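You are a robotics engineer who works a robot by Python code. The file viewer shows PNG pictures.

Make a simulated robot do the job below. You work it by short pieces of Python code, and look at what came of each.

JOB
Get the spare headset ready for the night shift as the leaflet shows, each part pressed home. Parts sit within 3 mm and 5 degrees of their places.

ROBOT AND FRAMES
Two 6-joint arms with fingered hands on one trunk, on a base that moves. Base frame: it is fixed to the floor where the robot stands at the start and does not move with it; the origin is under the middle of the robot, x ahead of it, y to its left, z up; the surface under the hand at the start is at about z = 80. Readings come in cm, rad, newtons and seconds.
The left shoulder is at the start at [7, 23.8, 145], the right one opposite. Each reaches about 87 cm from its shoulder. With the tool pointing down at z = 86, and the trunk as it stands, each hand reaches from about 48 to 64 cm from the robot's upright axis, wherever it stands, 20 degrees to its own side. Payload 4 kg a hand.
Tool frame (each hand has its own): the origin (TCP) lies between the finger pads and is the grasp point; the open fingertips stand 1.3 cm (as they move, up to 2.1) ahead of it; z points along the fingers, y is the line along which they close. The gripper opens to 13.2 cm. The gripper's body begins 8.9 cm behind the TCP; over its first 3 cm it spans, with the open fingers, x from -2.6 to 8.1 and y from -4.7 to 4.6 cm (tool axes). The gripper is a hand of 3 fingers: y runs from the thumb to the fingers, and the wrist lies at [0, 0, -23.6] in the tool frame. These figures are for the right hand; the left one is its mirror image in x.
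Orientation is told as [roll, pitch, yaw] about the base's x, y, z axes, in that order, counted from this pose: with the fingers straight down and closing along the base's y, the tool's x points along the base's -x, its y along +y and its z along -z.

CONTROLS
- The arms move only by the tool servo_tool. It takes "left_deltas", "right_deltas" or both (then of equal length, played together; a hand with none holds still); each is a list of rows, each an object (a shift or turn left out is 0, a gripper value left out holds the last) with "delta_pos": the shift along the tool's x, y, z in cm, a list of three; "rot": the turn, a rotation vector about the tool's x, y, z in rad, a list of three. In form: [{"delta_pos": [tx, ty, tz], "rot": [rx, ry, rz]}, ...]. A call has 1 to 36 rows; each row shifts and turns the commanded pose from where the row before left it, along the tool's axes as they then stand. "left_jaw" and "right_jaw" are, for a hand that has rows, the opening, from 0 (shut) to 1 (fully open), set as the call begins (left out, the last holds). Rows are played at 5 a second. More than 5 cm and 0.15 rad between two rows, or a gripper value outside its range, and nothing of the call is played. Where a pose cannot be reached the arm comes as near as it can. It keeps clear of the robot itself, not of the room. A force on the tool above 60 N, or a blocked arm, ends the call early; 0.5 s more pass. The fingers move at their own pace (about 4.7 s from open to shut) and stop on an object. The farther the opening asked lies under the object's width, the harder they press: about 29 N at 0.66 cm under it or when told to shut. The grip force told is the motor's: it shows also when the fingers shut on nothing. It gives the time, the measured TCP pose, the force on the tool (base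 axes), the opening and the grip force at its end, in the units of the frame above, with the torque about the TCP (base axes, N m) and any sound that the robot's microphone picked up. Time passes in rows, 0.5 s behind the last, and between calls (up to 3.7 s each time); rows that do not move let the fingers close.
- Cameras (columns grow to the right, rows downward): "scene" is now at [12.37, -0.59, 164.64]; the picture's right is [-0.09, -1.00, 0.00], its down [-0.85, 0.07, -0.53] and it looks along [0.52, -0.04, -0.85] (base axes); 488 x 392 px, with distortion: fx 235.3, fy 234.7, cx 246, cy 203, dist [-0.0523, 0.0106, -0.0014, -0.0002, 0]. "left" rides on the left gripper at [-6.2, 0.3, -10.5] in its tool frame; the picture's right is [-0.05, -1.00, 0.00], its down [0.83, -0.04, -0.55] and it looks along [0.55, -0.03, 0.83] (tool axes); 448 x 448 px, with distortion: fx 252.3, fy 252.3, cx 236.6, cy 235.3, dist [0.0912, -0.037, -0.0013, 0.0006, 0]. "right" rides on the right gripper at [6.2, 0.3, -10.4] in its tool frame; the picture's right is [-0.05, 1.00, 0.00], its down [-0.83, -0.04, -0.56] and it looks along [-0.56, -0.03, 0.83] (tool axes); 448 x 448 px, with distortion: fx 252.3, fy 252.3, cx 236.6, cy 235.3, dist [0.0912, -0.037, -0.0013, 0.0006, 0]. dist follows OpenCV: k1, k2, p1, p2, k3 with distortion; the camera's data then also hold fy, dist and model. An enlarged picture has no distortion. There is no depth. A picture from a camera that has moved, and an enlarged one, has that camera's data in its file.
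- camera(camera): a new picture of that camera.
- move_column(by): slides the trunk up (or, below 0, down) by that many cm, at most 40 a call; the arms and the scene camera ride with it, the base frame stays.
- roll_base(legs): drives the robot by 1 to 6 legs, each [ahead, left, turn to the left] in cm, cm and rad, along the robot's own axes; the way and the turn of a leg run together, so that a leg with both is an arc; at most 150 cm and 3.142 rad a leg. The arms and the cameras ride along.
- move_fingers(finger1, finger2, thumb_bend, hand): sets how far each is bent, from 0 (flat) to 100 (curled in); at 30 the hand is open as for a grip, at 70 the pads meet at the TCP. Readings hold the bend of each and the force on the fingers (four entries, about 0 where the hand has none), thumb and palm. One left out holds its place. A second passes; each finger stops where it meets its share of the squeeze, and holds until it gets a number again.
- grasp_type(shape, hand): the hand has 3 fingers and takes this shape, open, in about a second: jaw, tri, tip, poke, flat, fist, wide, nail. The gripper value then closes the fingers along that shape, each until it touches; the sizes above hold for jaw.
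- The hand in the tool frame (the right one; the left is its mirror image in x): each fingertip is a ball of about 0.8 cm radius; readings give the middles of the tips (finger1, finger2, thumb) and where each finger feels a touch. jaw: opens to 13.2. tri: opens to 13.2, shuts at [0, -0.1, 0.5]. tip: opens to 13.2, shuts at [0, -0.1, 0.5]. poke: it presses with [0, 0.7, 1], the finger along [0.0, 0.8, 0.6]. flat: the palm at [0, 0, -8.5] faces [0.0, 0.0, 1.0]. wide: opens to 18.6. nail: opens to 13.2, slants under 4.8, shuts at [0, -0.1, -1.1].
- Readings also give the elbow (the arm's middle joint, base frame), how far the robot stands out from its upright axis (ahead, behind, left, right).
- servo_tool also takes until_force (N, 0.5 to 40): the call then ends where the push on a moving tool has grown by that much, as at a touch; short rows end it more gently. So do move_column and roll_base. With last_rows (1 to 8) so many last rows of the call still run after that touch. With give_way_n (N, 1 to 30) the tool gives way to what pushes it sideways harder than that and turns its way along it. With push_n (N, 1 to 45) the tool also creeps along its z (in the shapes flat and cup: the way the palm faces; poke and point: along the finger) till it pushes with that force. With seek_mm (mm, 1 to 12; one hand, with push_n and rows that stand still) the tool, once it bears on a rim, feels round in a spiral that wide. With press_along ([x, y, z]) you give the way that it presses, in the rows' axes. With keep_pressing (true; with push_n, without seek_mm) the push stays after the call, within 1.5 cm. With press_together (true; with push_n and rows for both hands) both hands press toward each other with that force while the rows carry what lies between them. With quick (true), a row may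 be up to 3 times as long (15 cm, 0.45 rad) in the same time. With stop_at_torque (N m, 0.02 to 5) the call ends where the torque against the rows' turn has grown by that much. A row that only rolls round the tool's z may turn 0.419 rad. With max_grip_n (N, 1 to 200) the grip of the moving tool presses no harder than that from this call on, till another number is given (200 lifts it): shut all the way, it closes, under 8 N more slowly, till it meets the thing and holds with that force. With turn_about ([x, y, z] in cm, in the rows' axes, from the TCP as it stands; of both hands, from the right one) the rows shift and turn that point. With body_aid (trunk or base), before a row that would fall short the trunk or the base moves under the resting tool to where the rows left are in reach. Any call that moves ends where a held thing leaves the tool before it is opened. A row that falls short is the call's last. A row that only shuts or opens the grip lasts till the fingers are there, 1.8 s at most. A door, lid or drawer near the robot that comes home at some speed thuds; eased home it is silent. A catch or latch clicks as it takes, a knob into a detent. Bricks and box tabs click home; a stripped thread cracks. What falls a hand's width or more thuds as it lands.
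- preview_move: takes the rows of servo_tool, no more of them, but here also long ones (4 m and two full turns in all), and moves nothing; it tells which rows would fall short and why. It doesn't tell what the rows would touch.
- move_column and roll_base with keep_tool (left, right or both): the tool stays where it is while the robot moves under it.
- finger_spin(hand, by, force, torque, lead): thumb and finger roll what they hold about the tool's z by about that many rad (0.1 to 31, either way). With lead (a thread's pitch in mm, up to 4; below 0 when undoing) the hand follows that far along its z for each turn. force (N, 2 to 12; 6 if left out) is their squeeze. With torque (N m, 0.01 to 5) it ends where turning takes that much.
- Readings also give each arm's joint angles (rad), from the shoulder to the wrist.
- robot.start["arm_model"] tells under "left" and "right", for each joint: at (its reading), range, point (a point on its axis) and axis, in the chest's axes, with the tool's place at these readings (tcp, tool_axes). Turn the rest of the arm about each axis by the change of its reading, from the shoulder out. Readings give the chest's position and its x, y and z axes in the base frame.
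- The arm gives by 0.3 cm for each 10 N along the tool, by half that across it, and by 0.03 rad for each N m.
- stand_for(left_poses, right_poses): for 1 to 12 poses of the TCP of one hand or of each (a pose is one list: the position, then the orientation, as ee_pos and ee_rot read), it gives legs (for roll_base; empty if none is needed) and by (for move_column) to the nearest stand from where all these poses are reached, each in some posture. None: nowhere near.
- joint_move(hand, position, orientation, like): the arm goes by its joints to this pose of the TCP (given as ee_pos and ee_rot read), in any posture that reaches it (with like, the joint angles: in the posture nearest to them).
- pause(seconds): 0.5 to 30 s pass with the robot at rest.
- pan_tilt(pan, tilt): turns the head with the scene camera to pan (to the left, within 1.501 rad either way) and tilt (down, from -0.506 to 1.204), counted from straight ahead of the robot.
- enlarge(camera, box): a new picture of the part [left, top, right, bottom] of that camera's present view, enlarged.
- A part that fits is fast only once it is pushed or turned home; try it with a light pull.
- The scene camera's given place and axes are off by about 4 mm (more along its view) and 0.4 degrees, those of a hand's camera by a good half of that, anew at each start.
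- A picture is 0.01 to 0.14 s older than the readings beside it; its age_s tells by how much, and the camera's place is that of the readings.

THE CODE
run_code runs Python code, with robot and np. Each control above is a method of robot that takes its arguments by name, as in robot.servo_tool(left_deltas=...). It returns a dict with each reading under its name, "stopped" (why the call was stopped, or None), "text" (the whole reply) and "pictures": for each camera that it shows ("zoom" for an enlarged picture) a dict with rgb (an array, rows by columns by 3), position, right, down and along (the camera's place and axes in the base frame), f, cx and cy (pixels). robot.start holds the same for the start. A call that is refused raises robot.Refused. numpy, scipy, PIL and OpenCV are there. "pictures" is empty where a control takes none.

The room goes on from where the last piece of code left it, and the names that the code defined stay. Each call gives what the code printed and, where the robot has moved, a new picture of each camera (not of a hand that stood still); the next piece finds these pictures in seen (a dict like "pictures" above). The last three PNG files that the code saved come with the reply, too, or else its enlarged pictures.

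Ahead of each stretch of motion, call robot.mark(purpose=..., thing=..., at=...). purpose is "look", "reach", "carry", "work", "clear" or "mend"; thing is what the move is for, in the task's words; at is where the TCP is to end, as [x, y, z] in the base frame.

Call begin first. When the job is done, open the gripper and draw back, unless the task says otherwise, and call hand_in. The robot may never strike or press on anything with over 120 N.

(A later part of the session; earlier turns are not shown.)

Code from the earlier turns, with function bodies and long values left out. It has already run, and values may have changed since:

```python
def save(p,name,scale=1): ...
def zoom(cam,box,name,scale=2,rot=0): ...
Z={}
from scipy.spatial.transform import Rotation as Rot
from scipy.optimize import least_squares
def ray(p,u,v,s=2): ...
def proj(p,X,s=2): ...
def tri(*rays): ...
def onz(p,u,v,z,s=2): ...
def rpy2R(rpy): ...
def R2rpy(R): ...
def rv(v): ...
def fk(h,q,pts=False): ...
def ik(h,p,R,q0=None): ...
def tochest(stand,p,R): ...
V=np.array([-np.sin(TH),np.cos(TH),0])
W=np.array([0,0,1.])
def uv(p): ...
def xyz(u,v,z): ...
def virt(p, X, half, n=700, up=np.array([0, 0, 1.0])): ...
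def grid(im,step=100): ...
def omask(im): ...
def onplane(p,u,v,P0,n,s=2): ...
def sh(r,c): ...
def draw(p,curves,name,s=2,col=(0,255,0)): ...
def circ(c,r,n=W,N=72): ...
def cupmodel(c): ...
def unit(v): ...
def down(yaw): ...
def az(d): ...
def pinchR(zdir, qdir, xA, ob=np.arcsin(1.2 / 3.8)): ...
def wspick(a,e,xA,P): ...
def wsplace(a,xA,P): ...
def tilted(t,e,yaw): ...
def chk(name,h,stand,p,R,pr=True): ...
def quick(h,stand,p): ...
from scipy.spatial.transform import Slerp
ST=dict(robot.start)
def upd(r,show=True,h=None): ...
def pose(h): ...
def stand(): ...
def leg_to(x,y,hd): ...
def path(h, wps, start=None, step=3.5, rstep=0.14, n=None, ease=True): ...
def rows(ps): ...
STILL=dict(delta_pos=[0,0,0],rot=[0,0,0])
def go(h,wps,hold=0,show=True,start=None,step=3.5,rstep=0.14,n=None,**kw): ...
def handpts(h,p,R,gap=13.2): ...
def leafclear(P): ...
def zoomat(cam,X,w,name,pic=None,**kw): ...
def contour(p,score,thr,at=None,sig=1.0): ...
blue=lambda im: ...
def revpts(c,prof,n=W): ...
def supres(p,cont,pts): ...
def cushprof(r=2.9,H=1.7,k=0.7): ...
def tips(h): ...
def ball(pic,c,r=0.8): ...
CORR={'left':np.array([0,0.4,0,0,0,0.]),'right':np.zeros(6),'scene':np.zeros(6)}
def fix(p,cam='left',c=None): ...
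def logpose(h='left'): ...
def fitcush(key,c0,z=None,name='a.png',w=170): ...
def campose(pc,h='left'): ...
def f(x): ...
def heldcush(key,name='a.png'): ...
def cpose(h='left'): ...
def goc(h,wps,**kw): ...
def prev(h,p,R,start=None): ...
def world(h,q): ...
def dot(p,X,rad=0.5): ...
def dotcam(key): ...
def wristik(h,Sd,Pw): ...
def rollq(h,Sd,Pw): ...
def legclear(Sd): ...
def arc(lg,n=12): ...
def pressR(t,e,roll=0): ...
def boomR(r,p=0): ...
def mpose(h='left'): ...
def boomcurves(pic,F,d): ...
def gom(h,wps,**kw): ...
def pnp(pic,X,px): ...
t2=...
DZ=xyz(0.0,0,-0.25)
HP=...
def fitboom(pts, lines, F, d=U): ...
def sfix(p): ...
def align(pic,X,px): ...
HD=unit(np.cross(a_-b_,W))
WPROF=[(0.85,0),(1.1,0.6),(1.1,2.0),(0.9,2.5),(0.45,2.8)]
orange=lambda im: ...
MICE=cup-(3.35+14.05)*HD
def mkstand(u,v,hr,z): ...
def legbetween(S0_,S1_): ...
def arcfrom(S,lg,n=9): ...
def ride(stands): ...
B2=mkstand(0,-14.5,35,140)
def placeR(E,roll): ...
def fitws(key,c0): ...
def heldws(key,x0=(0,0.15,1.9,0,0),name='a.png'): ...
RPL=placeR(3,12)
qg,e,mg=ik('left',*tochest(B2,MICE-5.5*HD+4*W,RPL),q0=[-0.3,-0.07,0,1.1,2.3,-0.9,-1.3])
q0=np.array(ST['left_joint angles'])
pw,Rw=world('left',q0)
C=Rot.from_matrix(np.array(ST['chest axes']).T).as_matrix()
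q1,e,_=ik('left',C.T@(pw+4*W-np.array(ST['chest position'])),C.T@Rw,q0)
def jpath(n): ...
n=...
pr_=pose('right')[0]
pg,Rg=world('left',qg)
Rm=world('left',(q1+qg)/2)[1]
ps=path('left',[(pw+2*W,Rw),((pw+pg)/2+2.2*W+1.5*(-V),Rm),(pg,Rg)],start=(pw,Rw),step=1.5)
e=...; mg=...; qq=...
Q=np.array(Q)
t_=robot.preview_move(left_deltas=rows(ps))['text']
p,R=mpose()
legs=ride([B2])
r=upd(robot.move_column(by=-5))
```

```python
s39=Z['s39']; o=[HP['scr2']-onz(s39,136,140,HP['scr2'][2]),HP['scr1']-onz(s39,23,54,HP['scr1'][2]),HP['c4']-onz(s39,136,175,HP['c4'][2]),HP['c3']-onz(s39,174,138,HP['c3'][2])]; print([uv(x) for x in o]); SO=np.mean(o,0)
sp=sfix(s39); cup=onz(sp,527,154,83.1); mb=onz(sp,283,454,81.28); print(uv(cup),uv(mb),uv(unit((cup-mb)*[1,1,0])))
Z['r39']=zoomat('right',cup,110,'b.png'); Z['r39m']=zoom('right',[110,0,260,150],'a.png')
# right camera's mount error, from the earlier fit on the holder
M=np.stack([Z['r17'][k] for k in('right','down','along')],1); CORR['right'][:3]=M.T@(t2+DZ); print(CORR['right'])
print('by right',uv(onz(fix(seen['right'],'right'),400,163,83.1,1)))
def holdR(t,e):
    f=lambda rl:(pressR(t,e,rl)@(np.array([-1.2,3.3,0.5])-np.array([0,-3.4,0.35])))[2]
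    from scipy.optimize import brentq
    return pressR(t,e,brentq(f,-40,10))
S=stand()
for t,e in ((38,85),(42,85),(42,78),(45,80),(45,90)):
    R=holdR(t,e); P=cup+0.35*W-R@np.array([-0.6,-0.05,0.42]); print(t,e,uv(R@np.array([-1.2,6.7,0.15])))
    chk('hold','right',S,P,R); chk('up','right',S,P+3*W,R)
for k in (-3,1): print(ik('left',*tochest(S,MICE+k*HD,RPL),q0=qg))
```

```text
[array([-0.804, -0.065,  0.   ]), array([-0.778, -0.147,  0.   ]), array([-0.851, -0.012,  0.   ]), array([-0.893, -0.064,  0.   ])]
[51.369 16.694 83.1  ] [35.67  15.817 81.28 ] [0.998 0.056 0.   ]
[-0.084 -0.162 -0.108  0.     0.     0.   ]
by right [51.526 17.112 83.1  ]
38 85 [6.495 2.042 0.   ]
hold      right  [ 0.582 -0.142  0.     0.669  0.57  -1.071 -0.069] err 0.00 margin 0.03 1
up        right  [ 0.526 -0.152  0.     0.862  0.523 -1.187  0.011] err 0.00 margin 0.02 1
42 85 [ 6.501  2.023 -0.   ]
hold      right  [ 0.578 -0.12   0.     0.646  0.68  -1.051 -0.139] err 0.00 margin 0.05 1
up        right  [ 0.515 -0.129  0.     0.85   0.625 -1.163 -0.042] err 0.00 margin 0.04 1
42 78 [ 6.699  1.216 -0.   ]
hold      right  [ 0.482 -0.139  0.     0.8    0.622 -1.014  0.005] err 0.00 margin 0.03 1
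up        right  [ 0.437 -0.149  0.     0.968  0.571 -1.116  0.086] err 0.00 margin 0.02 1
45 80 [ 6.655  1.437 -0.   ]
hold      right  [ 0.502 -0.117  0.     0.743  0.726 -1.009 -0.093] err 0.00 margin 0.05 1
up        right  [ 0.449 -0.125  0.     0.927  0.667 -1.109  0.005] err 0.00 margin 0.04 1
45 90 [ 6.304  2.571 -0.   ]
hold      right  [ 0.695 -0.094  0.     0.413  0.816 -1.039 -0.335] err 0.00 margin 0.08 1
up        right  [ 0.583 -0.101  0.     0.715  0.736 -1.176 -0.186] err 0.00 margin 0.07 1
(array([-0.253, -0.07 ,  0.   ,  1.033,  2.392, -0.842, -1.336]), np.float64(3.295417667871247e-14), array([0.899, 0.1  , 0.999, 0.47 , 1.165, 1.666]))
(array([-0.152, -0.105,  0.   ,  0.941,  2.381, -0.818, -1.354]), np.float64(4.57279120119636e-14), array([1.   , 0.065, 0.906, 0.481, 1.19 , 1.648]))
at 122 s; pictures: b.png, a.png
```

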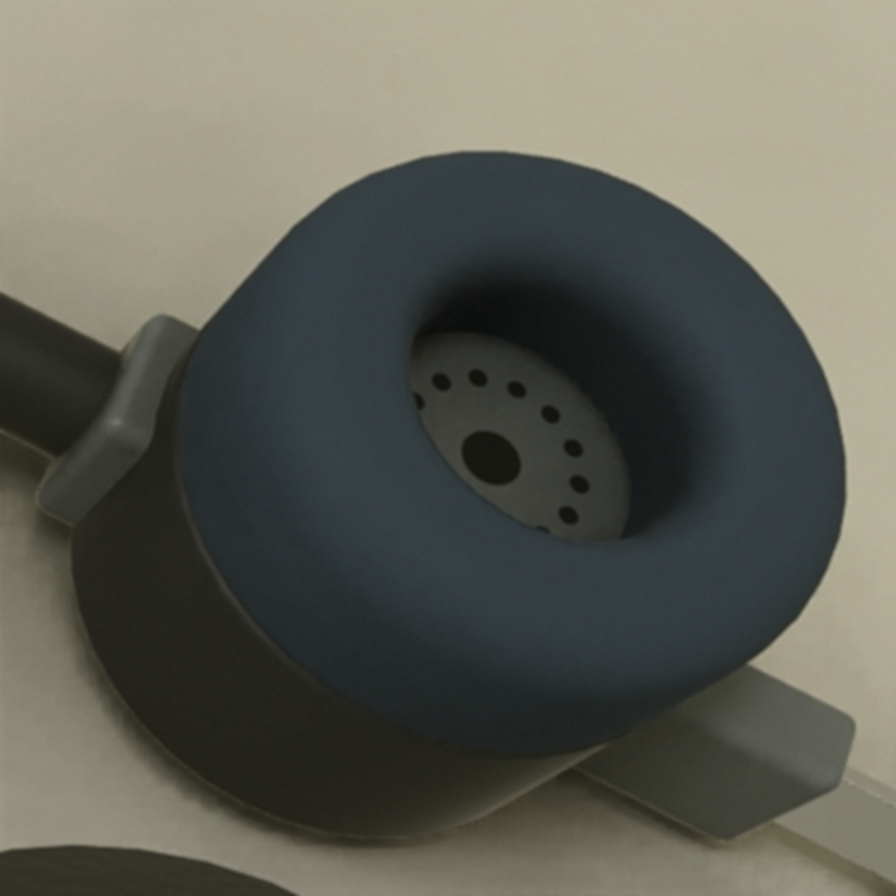

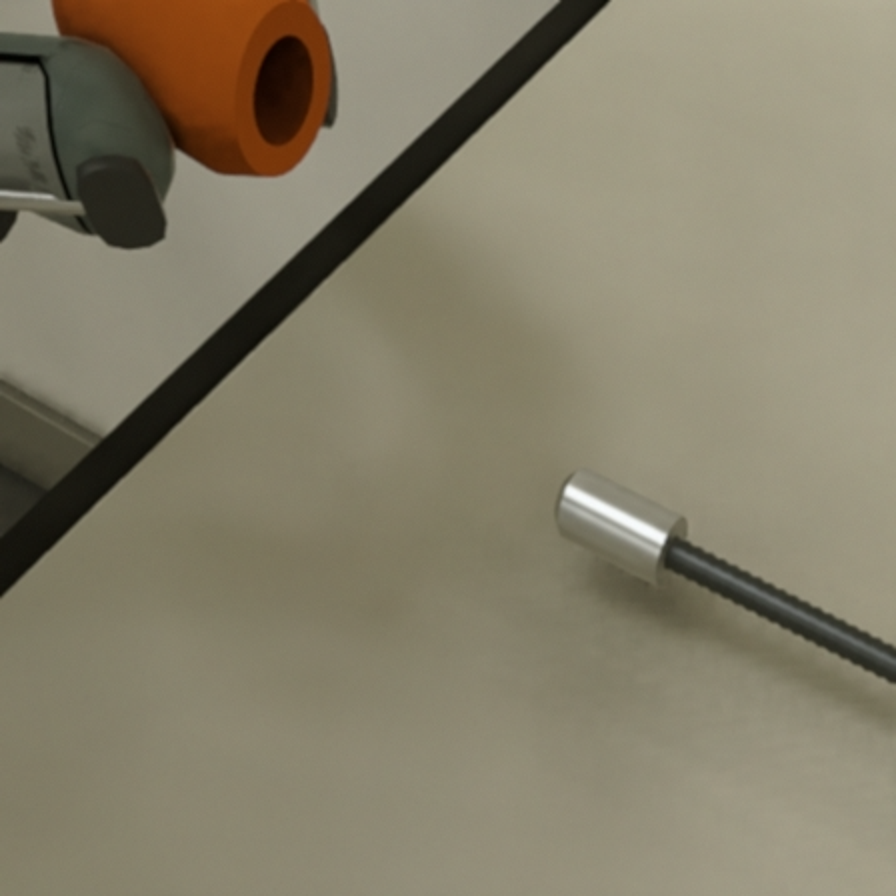

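```python
HD=unit((cup-mb)*[1,1,0]); RH=holdR(42,83); cup=xyz(51.4,16.75,83.1)
PH=cup+0.35*W-RH@np.array([-0.6,-0.05,0.42])
MICE=mb-1.85*HD; MICE[2]=82.8
RPL=placeR(3,12)
pL=mpose('left'); pR=mpose('right')
wr=[((pR[0]+PH)/2+3*W,Slerp([0,1],Rot.from_matrix([pR[1],RH]))(0.6).as_matrix()),(PH+2.8*W,RH)]
wl=[(MICE-5.0*HD+0.3*W,RPL)]
pl=path('left',wl,start=pL,n=13); pr=path('right',wr,start=pR,n=13)
t_=robot.preview_move(left_deltas=rows(pl)+[dict(delta_pos=[0,0,6])],right_deltas=rows(pr)+[dict(delta_pos=list(map(float,RH.T@(-3*W))))])['text']; print(t_); assert t_.startswith('every')
robot.mark(purpose="reach",thing="headset",at=list(map(float,PH)))
r=upd(robot.servo_tool(left_deltas=rows(pl),right_deltas=rows(pr),right_jaw=0.54)); logpose('left'); logpose('right')
print(uv(mpose('left')[0]-wl[-1][0]),uv(mpose('right')[0]-wr[-1][0]))
Z['r40']=zoomat('right',cup+2*W,280,'b.png'); pf=fix(Z['r40'],'right'); p,R=campose(Z['r40'],'right')
draw(pf,[circ(cup+(h-0.5)*W,r_) for r_,h in cushprof(2.9,1.82,0.58)[1:4]]+[circ(cup,0.3)]+[ball(pf,p+R@np.array(x)) for x in ST['right_fingertips']],'b.png')
Z['s40']=zoomat('scene',cup+2*W,50,'c.png')
Z['l40']=zoom('left',[160,95,310,245],'a.png')
```

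```text
every row is in reach
left fingertips at the last pose, as now bent (base frame): [[39.0, 3.5, 84.1], [39.0, 3.9, 81.7], [38.0, 1.1, 82.3]]
right fingertips at the last pose, as now bent (base frame): [[54.1, -0.8, 84.4], [54.5, -2.6, 82.9], [53.4, -1.8, 83.7]]
time_s: 124.7
left_ee_pos: [32.31, 4.3, 82.93]
left_ee_rot: [1.317, -1.354, -1.626]
left_wrist_force: [-0.1, 0.0, 0.6]
left_moment: [0.0, -0.02, -0.02]
left_finger_gap: 1.27
left_grip_force: 11.3
left_bend: [66.0, 67.0, 66.0]
left_finger forces: [4.8, 4.7, 0.0, 0.1, 9.3, 0.0]
left_fingertips: [[-1.17, 1.45, 0.49], [1.23, 1.32, 0.54], [0.01, -1.48, 0.32]]
left_touch: [[-0.82, 1.01, 0.33], [0.78, 0.96, 0.56], [0.0, -0.91, 0.26]]
left_joint angles: [-0.318, -0.052, 0.0, 1.108, 2.396, -0.845, -1.321]
right_ee_pos: [53.95, -2.07, 87.03]
right_ee_rot: [0.178, 0.717, -1.423]
right_wrist_force: [0.7, 0.0, -0.1]
right_moment: [0.0, -0.01, 0.01]
right_finger_gap: 7.11
right_grip_force: 0.1
right_bend: [48.0, 48.0, 48.0]
right_finger forces: [0.1, 0.0, 0.0, 0.1, 0.0, 0.0]
right_fingertips: [[1.13, 4.43, 0.53], [-1.27, 4.24, 0.47], [-0.06, -4.51, 0.37]]
right_joint angles: [0.501, -0.136, 0.0, 0.874, 0.614, -1.145, -0.01]
left joints allow a turn about the tool's z of: [1.571, -4.189]
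right joints allow a turn about the tool's z of: [2.967, -2.967]
robot x, y, heading: [-5.38, -13.69, 0.217]
stopped: None
[ 0.032 -0.08  -0.143] [0.007 0.056 0.09 ]
at 125 s; pictures: scene, right, left, b.png, c.png, a.png
```

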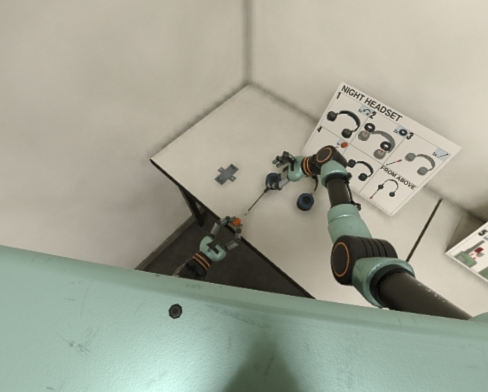

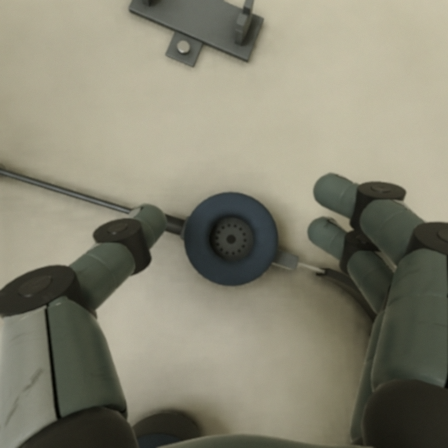

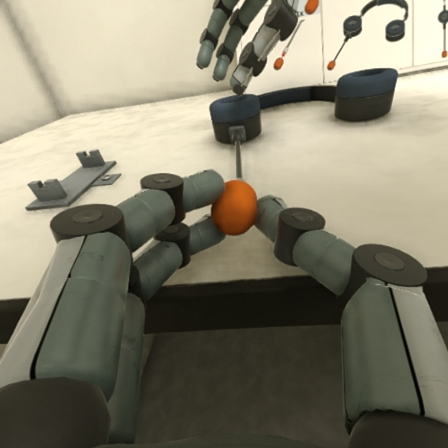

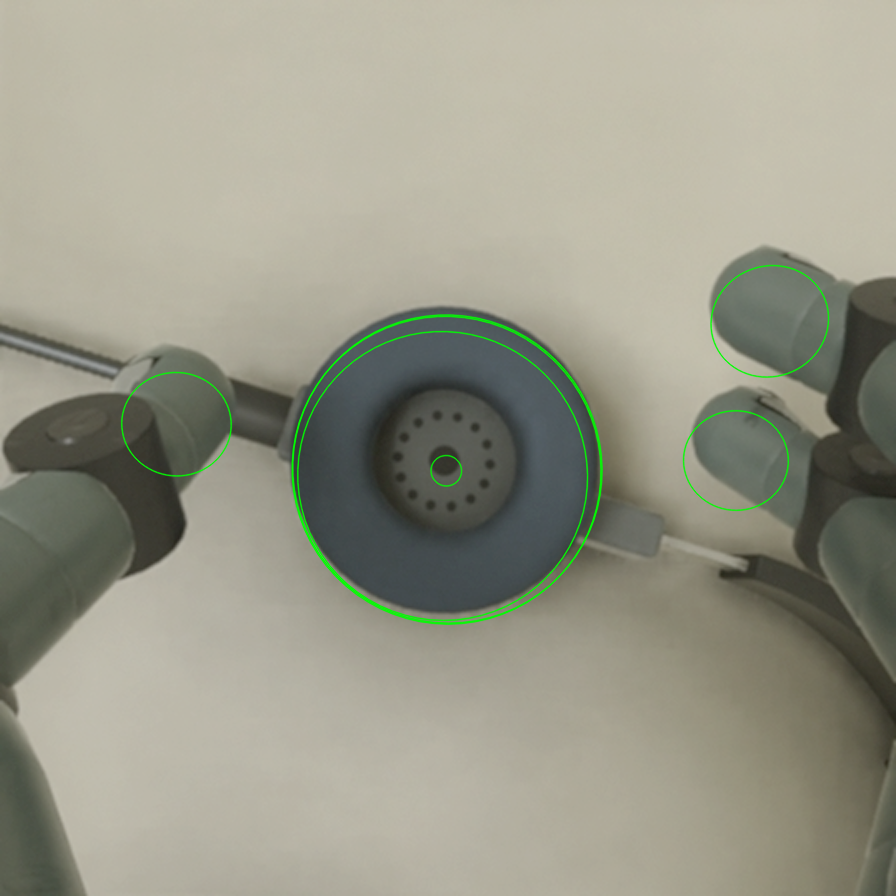

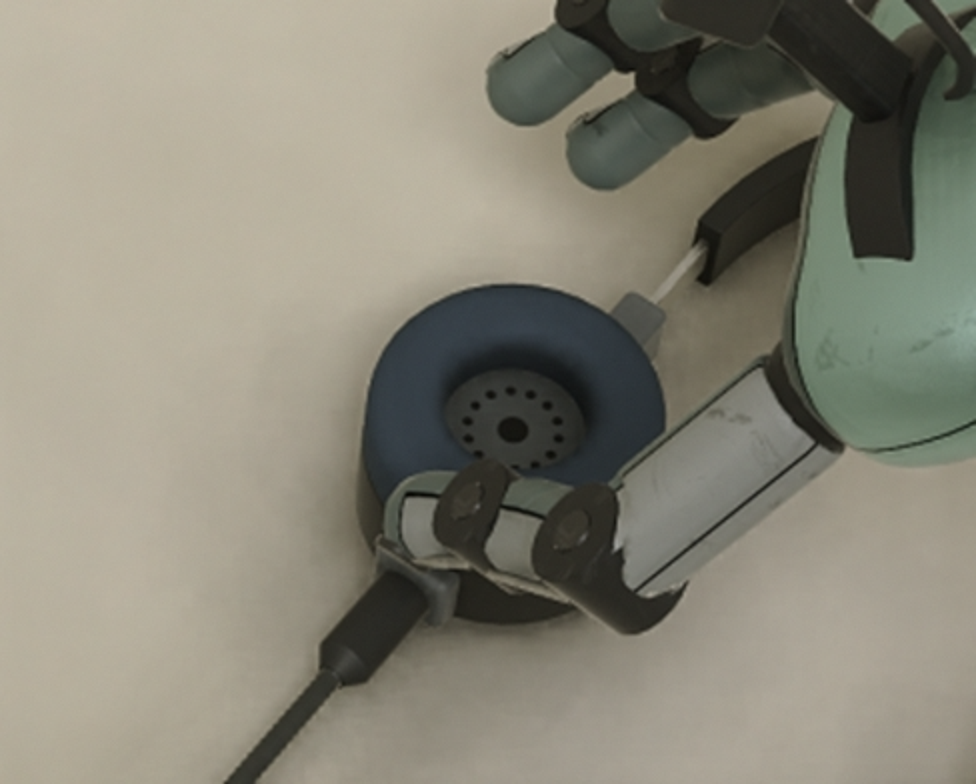

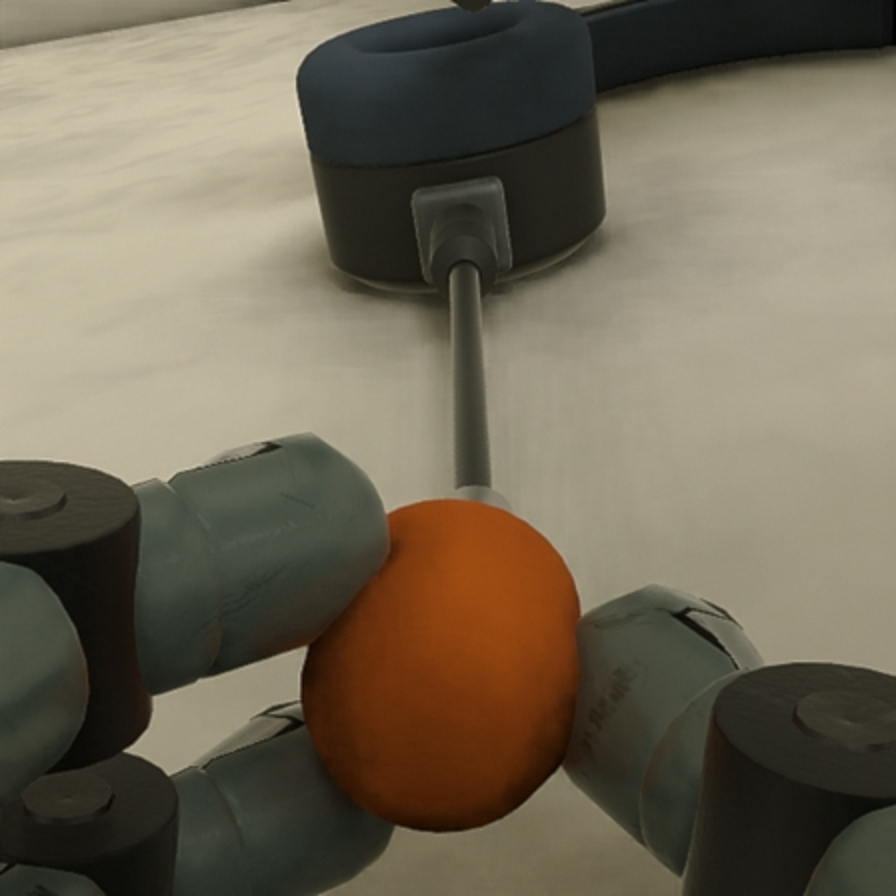

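```python
CORR['right'][:3]=[-0.08,0.16,-0.1]
pf=fix(Z['r40'],'right'); p,R=campose(Z['r40'],'right'); c=onz(pf,444,461,83.1); print(uv(c))
mv=c+0.35*W-(p+R@np.array([-0.6,-0.05,0.42])); mv[2]=(mv[2]+(cup[2]+0.35-(pose('right')[0]+R@np.array([-0.6,-0.05,0.42]))[2]))/2; print(uv(mv))
rs=[dict(delta_pos=list(map(float,R.T@(mv*[a,a,b])))) for a,b in ((0.5,0.17),(0.5,0.33),(0,0.33),(0,0.17))]
r=upd(robot.servo_tool(right_deltas=rs),h='right'); logpose('right')
p,R=mpose('right'); print([uv(p+R@np.array(x)) for x in ST['right_fingertips']])
Z['r41']=zoomat('right',cup+1*W,280,'b.png')
Z['l41']=zoom('left',[190,60,290,160],'a.png')
```

```text
[51.419 16.605 83.1  ]
[ 0.    -0.286 -2.889]
time_s: 126.2
right_ee_pos: [53.79, -2.25, 84.25]
right_ee_rot: [0.178, 0.717, -1.423]
right_wrist_force: [-0.4, 0.0, 0.0]
right_moment: [-0.01, 0.04, 0.0]
right_finger_gap: 7.11
right_grip_force: 0.1
right_bend: [48.0, 48.0, 48.0]
right_finger forces: [0.0, 0.0, 0.0, 0.0, 0.0, 0.0]
right_fingertips: [[1.13, 4.43, 0.53], [-1.27, 4.24, 0.47], [-0.06, -4.51, 0.37]]
right_joint angles: [0.545, -0.126, 0.0, 0.709, 0.667, -1.049, -0.096]
right joints allow a turn about the tool's z of: [2.967, -2.793]
robot x, y, heading: [-5.38, -13.69, 0.217]
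stopped: None
[array([54.838, 19.344, 85.126]), array([55.547, 17.651, 83.567]), array([47.09 , 15.116, 83.266])]
at 126 s; pictures: scene, right, b.png, a.png
```

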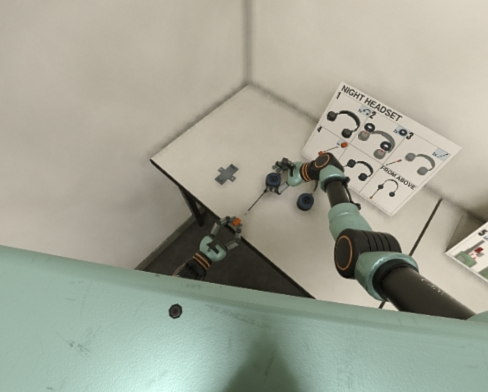

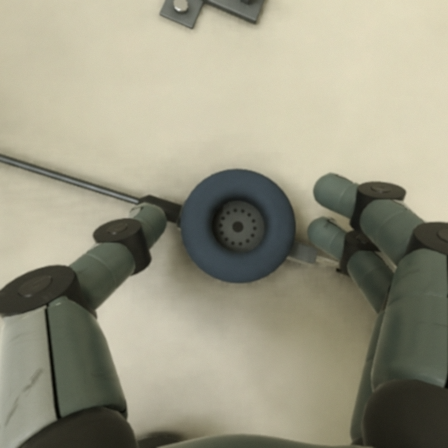

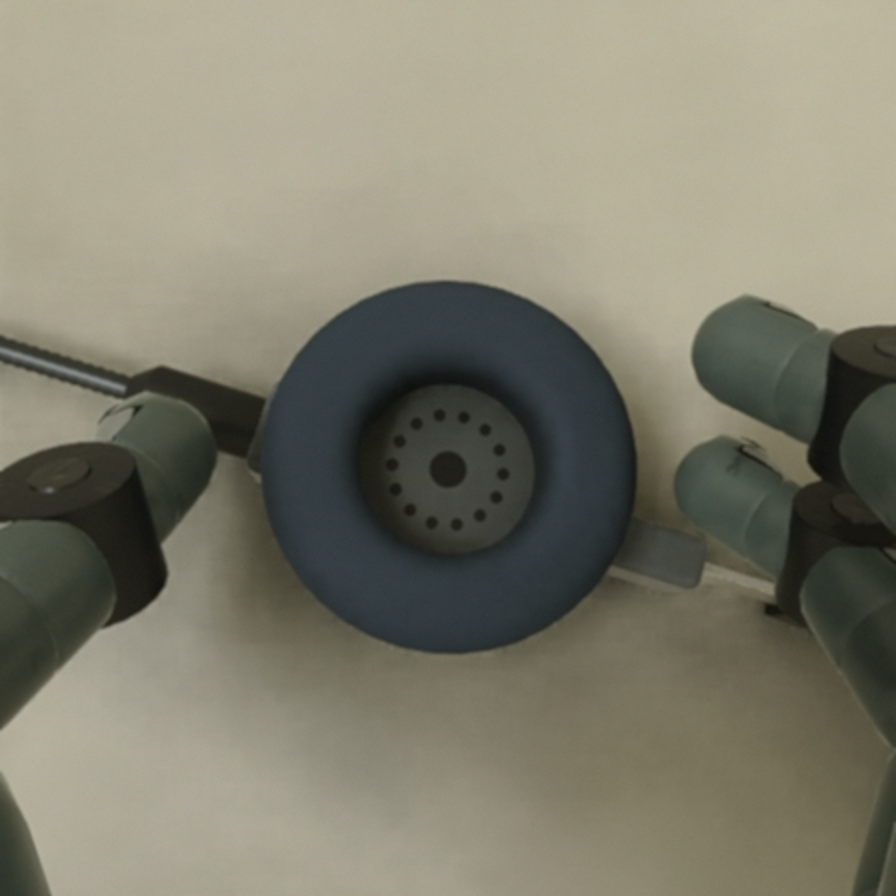

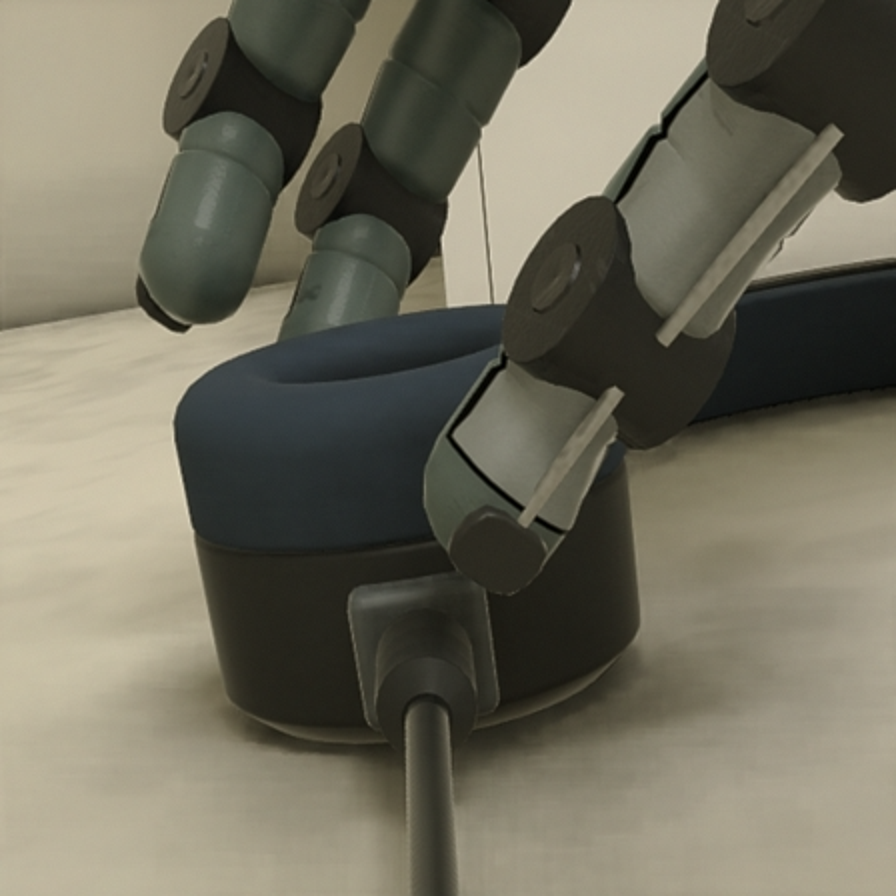

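```python
r=upd(robot.servo_tool(right_deltas=[STILL]*8,right_jaw=0.32,max_grip_n=20))
Z['r42']=zoomat('right',cup+1*W,280,'b.png')
Z['l42']=zoom('left',[160,65,310,215],'a.png')
```

```text
time_s: 128.5
left_ee_pos: [32.32, 4.3, 82.93]
left_ee_rot: [1.316, -1.353, -1.625]
left_wrist_force: [0.0, -0.4, 0.2]
left_mean force: [-0.15, -0.03, 0.03]
left_moment: [-0.02, -0.01, 0.01]
left_finger_gap: 1.27
left_grip_force: 10.6
left_bend: [66.0, 67.0, 66.0]
left_finger forces: [5.1, 4.5, 0.0, 0.1, 9.5, 0.1]
left_fingertips: [[-1.17, 1.36, 0.47], [1.23, 1.32, 0.54], [0.01, -1.48, 0.32]]
left_touch: [[-0.82, 0.95, 0.42], [0.66, 0.89, 0.55], [0.01, -0.89, 0.27]]
left_joint angles: [-0.318, -0.052, 0.0, 1.108, 2.396, -0.843, -1.321]
right_ee_pos: [53.84, -2.26, 84.24]
right_ee_rot: [0.181, 0.719, -1.42]
right_wrist_force: [0.4, 0.3, -0.3]
right_mean force: [0.01, 0.15, 0.07]
right_moment: [0.03, -0.13, -0.02]
right_finger_gap: 4.78
right_grip_force: 19.5
right_bend: [59.0, 54.0, 55.0]
right_finger forces: [6.5, 12.2, 0.1, 0.0, 17.2, 0.0]
right_fingertips: [[1.16, 2.78, 0.35], [-1.16, 3.46, 0.51], [0.05, -3.1, 0.24]]
right_touch: [[0.66, 2.65, 1.15], [-1.02, 3.05, 0.53], [-0.01, -2.57, 0.4]]
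right_joint angles: [0.543, -0.124, 0.0, 0.71, 0.667, -1.047, -0.099]
right joints allow a turn about the tool's z of: [2.967, -2.793]
robot x, y, heading: [-5.38, -13.69, 0.217]
stopped: None
at 129 s; pictures: scene, right, b.png, a.png
```

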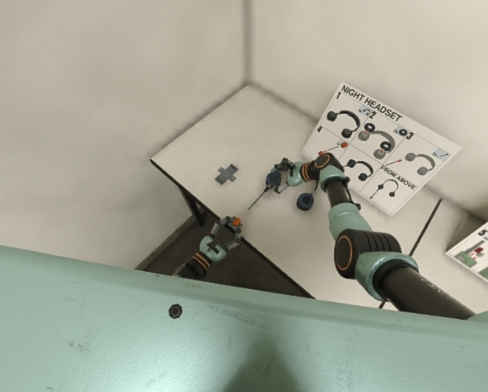

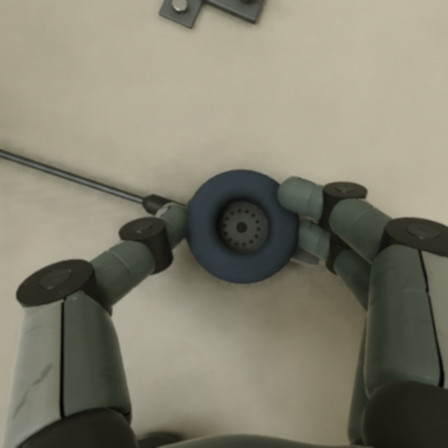

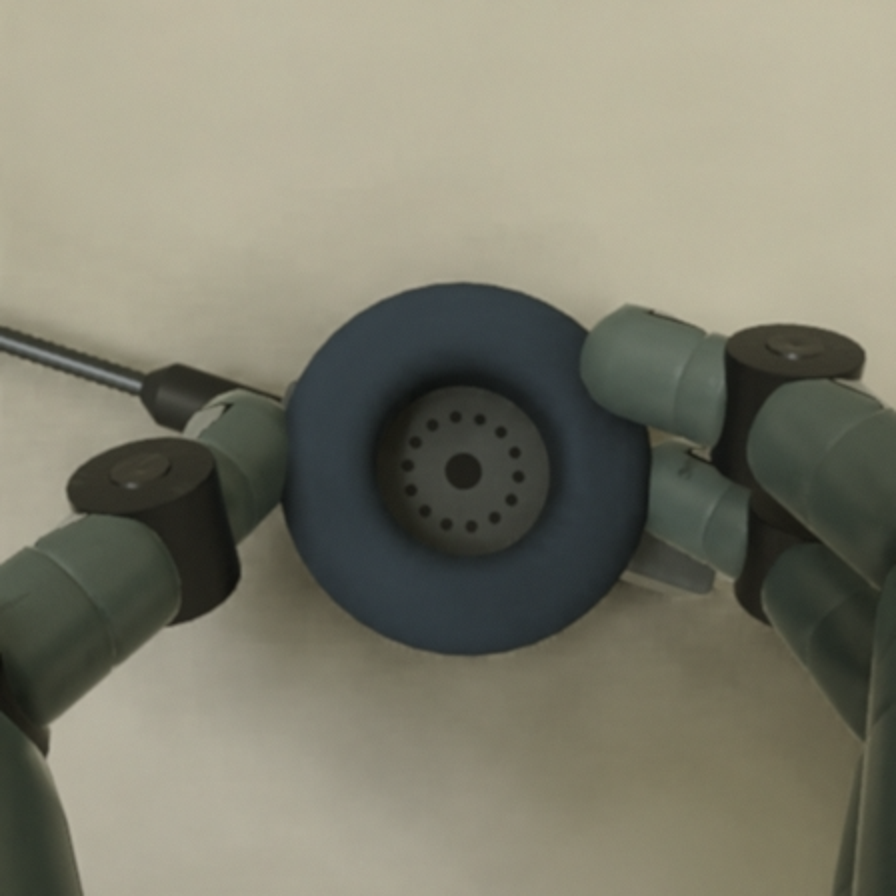

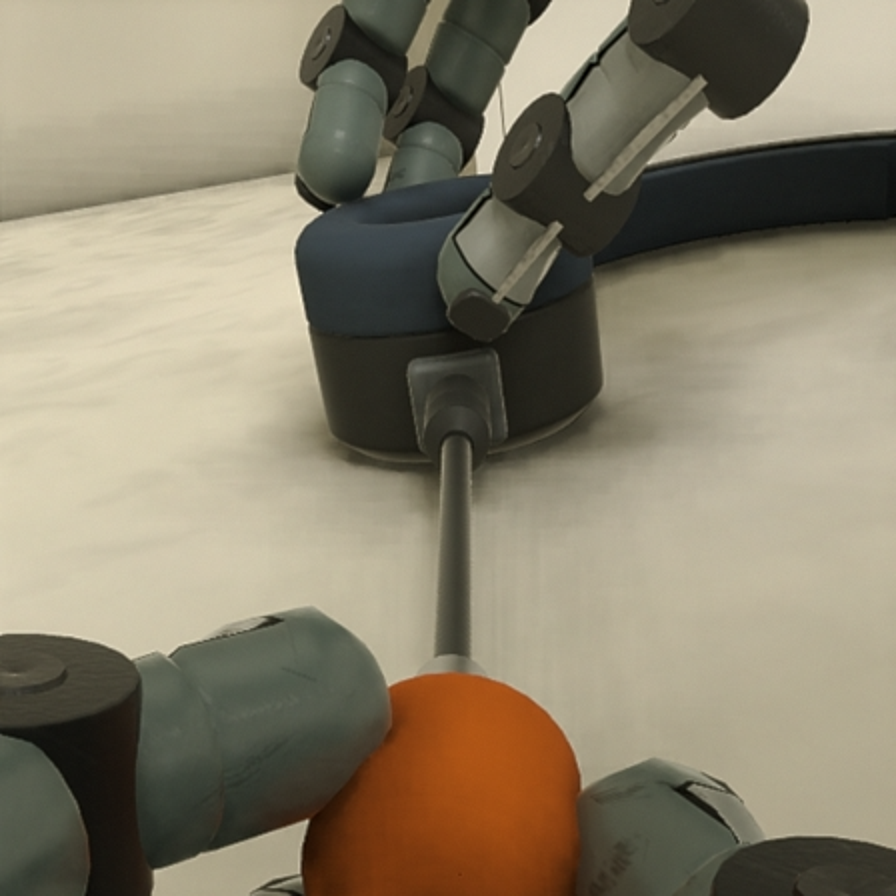

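```python
p,R=mpose('right'); HV=np.cross(W,HD); Rt=rv(HV*np.radians(2))@rv(HD*np.radians(2))
print(uv(Rt@(-17*HD)),uv(Rt@(-14.4*HV)))
robot.mark(purpose="work",thing="headset",at=list(map(float,p+0.8*W)))
r=upd(robot.servo_tool(right_deltas=rows(path('right',[(p+0.8*W-0.1*HV+0.1*HD,Rt@R)],start=(p,R),n=5))+[STILL]*2),h='right')
Z['r43']=zoomat('right',cup+1.8*W,280,'b.png')
Z['l43']=zoom('left',[160,65,310,215],'a.png')
Z['s43']=zoomat('scene',xyz(40,15.5,83),80,'c.png')
```

```text
[-16.963  -0.947   0.593] [  0.785 -14.37   -0.502]
time_s: 130.1
right_ee_pos: [53.83, -2.42, 85.05]
right_ee_rot: [0.158, 0.76, -1.436]
right_wrist_force: [-0.1, 0.8, -1.1]
right_mean force: [0.15, 0.22, -0.81]
right_moment: [0.01, -0.04, 0.01]
right_finger_gap: 4.77
right_grip_force: 20.0
right_bend: [59.0, 54.0, 55.0]
right_finger forces: [6.6, 12.4, 0.0, 0.0, 17.4, 0.0]
right_fingertips: [[1.16, 2.78, 0.35], [-1.16, 3.46, 0.51], [0.05, -3.1, 0.24]]
right_touch: [[0.72, 2.6, 1.22], [-1.1, 3.0, 0.34], [0.07, -2.48, 0.41]]
right_joint angles: [0.541, -0.108, 0.0, 0.724, 0.721, -1.082, -0.103]
right joints allow a turn about the tool's z of: [2.967, -2.793]
robot x, y, heading: [-5.38, -13.69, 0.217]
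stopped: None
at 130 s; pictures: scene, right, b.png, a.png, c.png
```

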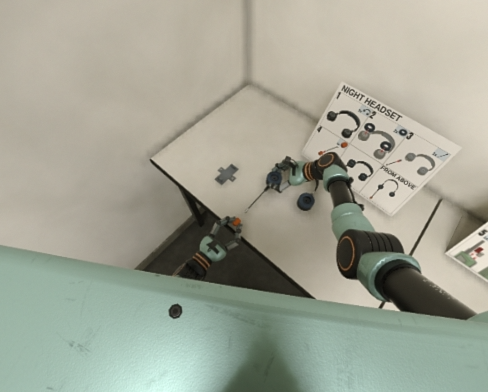

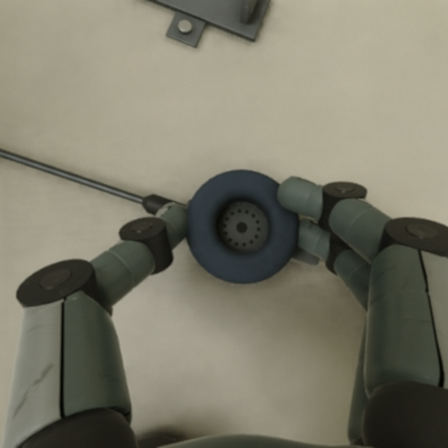

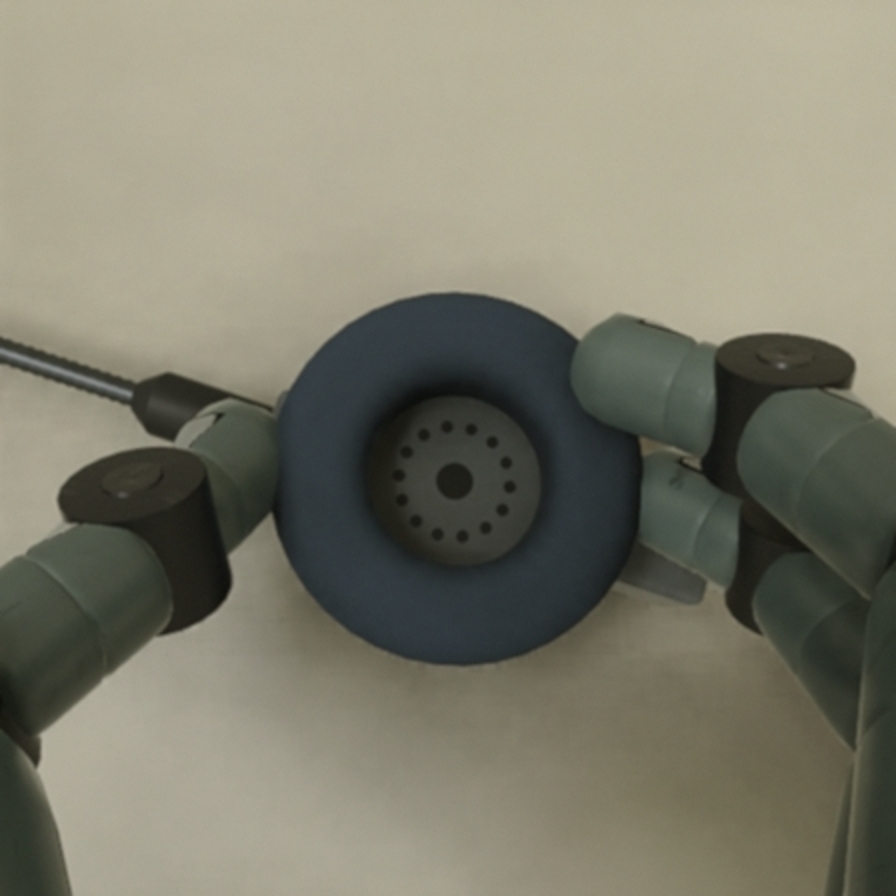

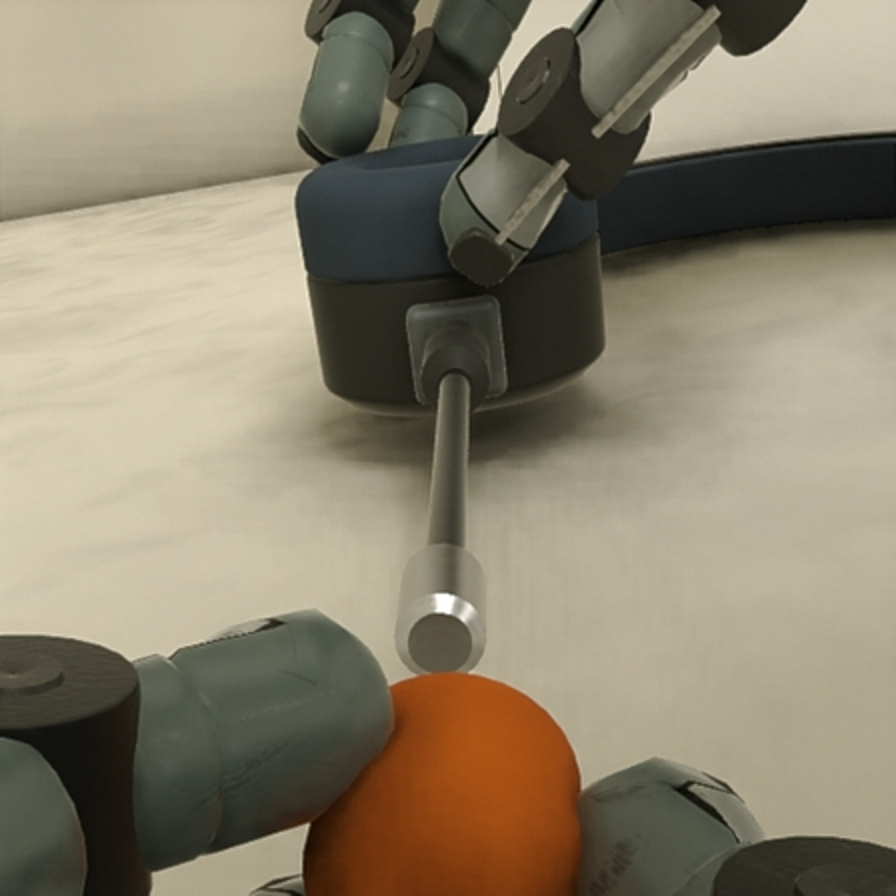

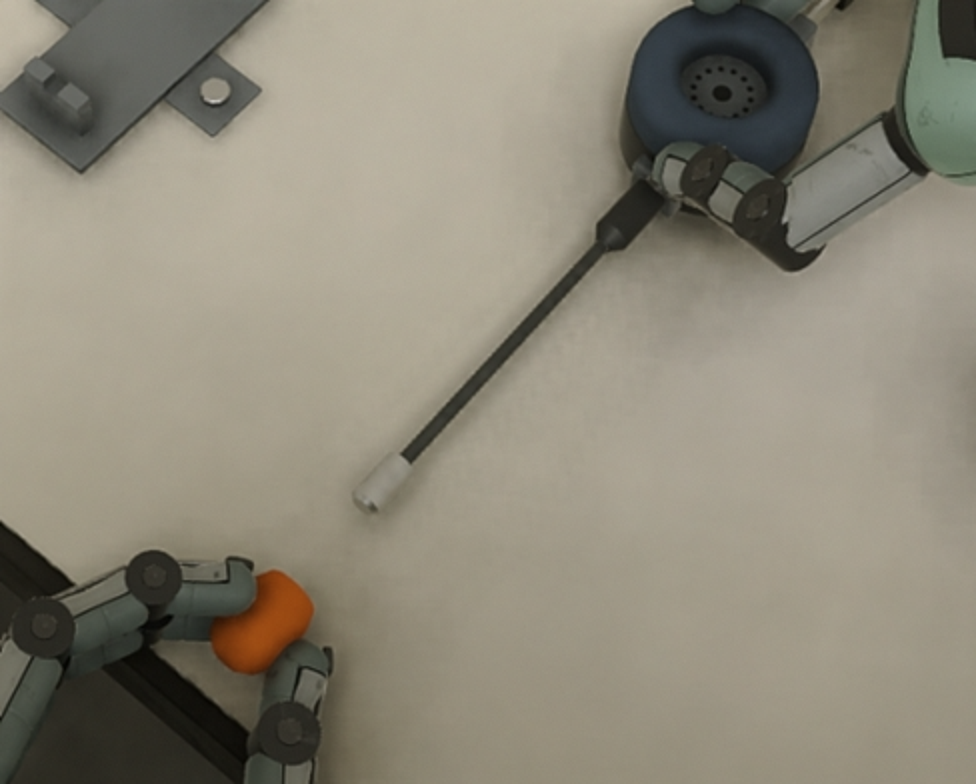

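```python
Z['l44']=zoom('left',[187,146,283,242],'a.png')
Z['s44']=zoomat('scene',xyz(32.3,15.7,82.8),40,'c.png')
```

```text
at 130 s; pictures: a.png, c.png
```

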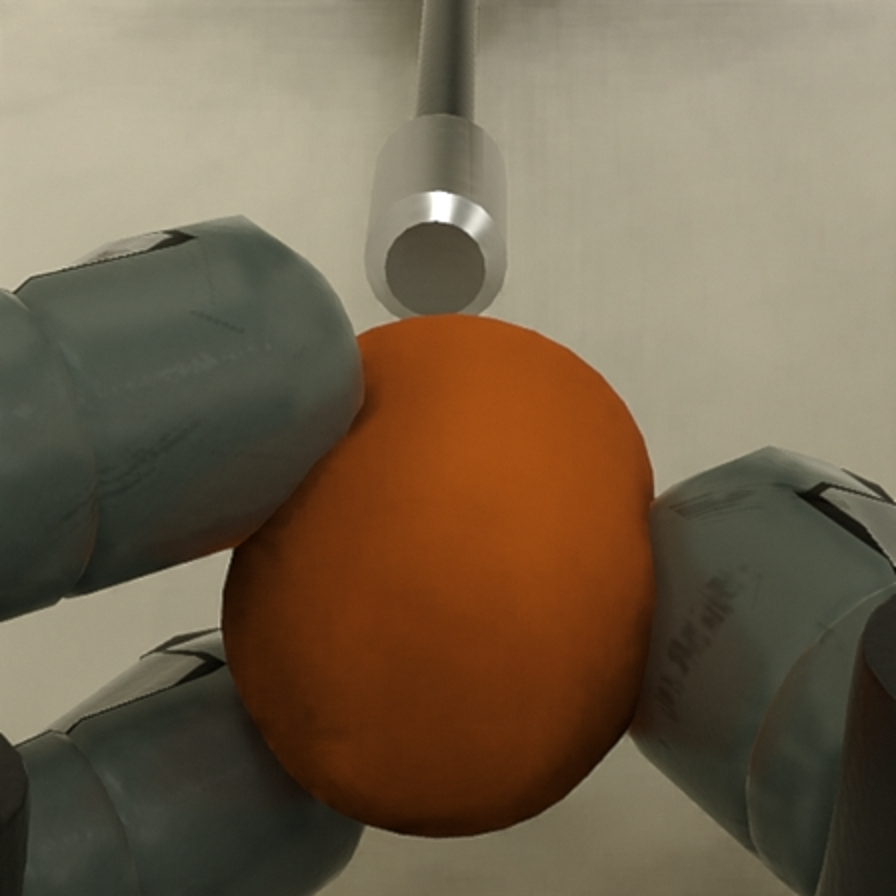

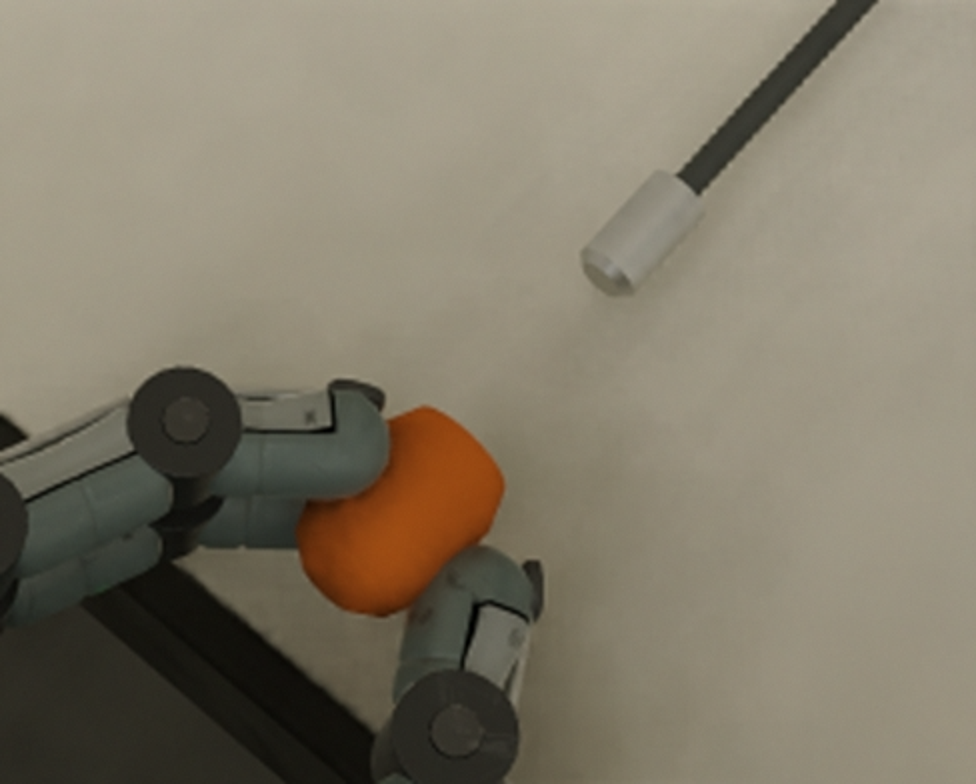

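```python
from scipy.spatial import ConvexHull
def hullres(pic,pts3,px):
    h=ConvexHull(proj(pic,pts3)); e=h.equations
    return (np.array(px)@e[:,:2].T+e[:,2]).max(1)/(2*pic['f'])*np.dot(pts3.mean(0)-pic['position'],pic['along'])
l=fix(Z['l44']); l43=fix(Z['l43']); s44=sfix(Z['s44']); s43=sfix(Z['s43'])
rg=lambda im:(im[...,0]-im[...,1])/(im[...,0]+im[...,1]+1)
cl_=contour(l,rg,0.13); cs_=contour(s44,rg,0.16)
ml=((cl_[:,1]<490)&(cl_[:,0]>380))|(cl_[:,1]>745)|((cl_[:,0]<260)&(cl_[:,1]>570)); cl_=cl_[ml][::8]
ms=((cs_[:,1]<535)&(cs_[:,0]>398))|((cs_[:,1]>520)&(cs_[:,0]<402)); cs_=cs_[ms][::4]
p,R=campose(Z['l44'])
def un(x):
    sa=dict(s44); sb=dict(s43); off=x[10]*s44['right']+x[11]*s44['down']; sa['position']=s44['position']+off; sb['position']=s43['position']+off
    return p+R@x[:3],R@unit([x[3],x[4],1]),p+R@x[5:8],R@unit([x[8],x[9],1]),sa,sb
def g(x):
    M,n,E,d,sa,sb=un(x); P=revpts(M,WPROF,-n)
    out=list(0.3*hullres(l,P,cl_))+list(0.3*hullres(sa,P,cs_))
    for pic,h,u,v in [(l,0,435.5,268.5),(sa,0,602,277),(l43,11.55,455,386),(sb,11.55,601,247)]:
        o,r_=ray(pic,u,v); c=np.cross(E+h*d-o,r_); out+=list(c*(2 if h==0 else 0.3))
    return np.array(out)
s=least_squares(g,[0,0.1,1.8,0,0,0.3,0,5,0,0,0,0],loss='soft_l1',f_scale=0.01); x=s.x; M,n,E,d,sa,sb=un(x)
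print('mouth',x[:3],np.degrees(x[3:5]),'mic',x[5:8],np.degrees(x[8:10]),'scene off',x[10:],np.std(s.fun),s.fun[-12:])
print(uv(M),uv(n),uv(E),uv(d),'table edge u',uv(onz(sb,200,665,80)))
for pic,nm in ((l,'a.png'),(sa,'c.png')): draw(pic,[circ(M-h*n,r_,n) for r_,h in WPROF]+[circ(E,0.35,d),circ(E+0.15*d,0.5,d),circ(E+1.8*d,0.5,d)],nm)
```

```text
mouth [-0.225  0.047  1.718] [-0.634 -2.8  ] mic [0.017 0.222 5.298] [-1.206 -0.67 ] scene off [ 0.097 -0.1  ] 0.004596529641031178 [-0.006  0.005 -0.016  0.017 -0.004  0.006  0.002  0.003  0.004 -0.006 -0.009 -0.004]
[30.672 15.514 83.128] [ 0.999  0.004 -0.053] [34.218 15.928 82.737] [ 0.999  0.038 -0.035] table edge u [28.075 16.905 80.   ]
at 130 s; pictures: a.png, c.png
```

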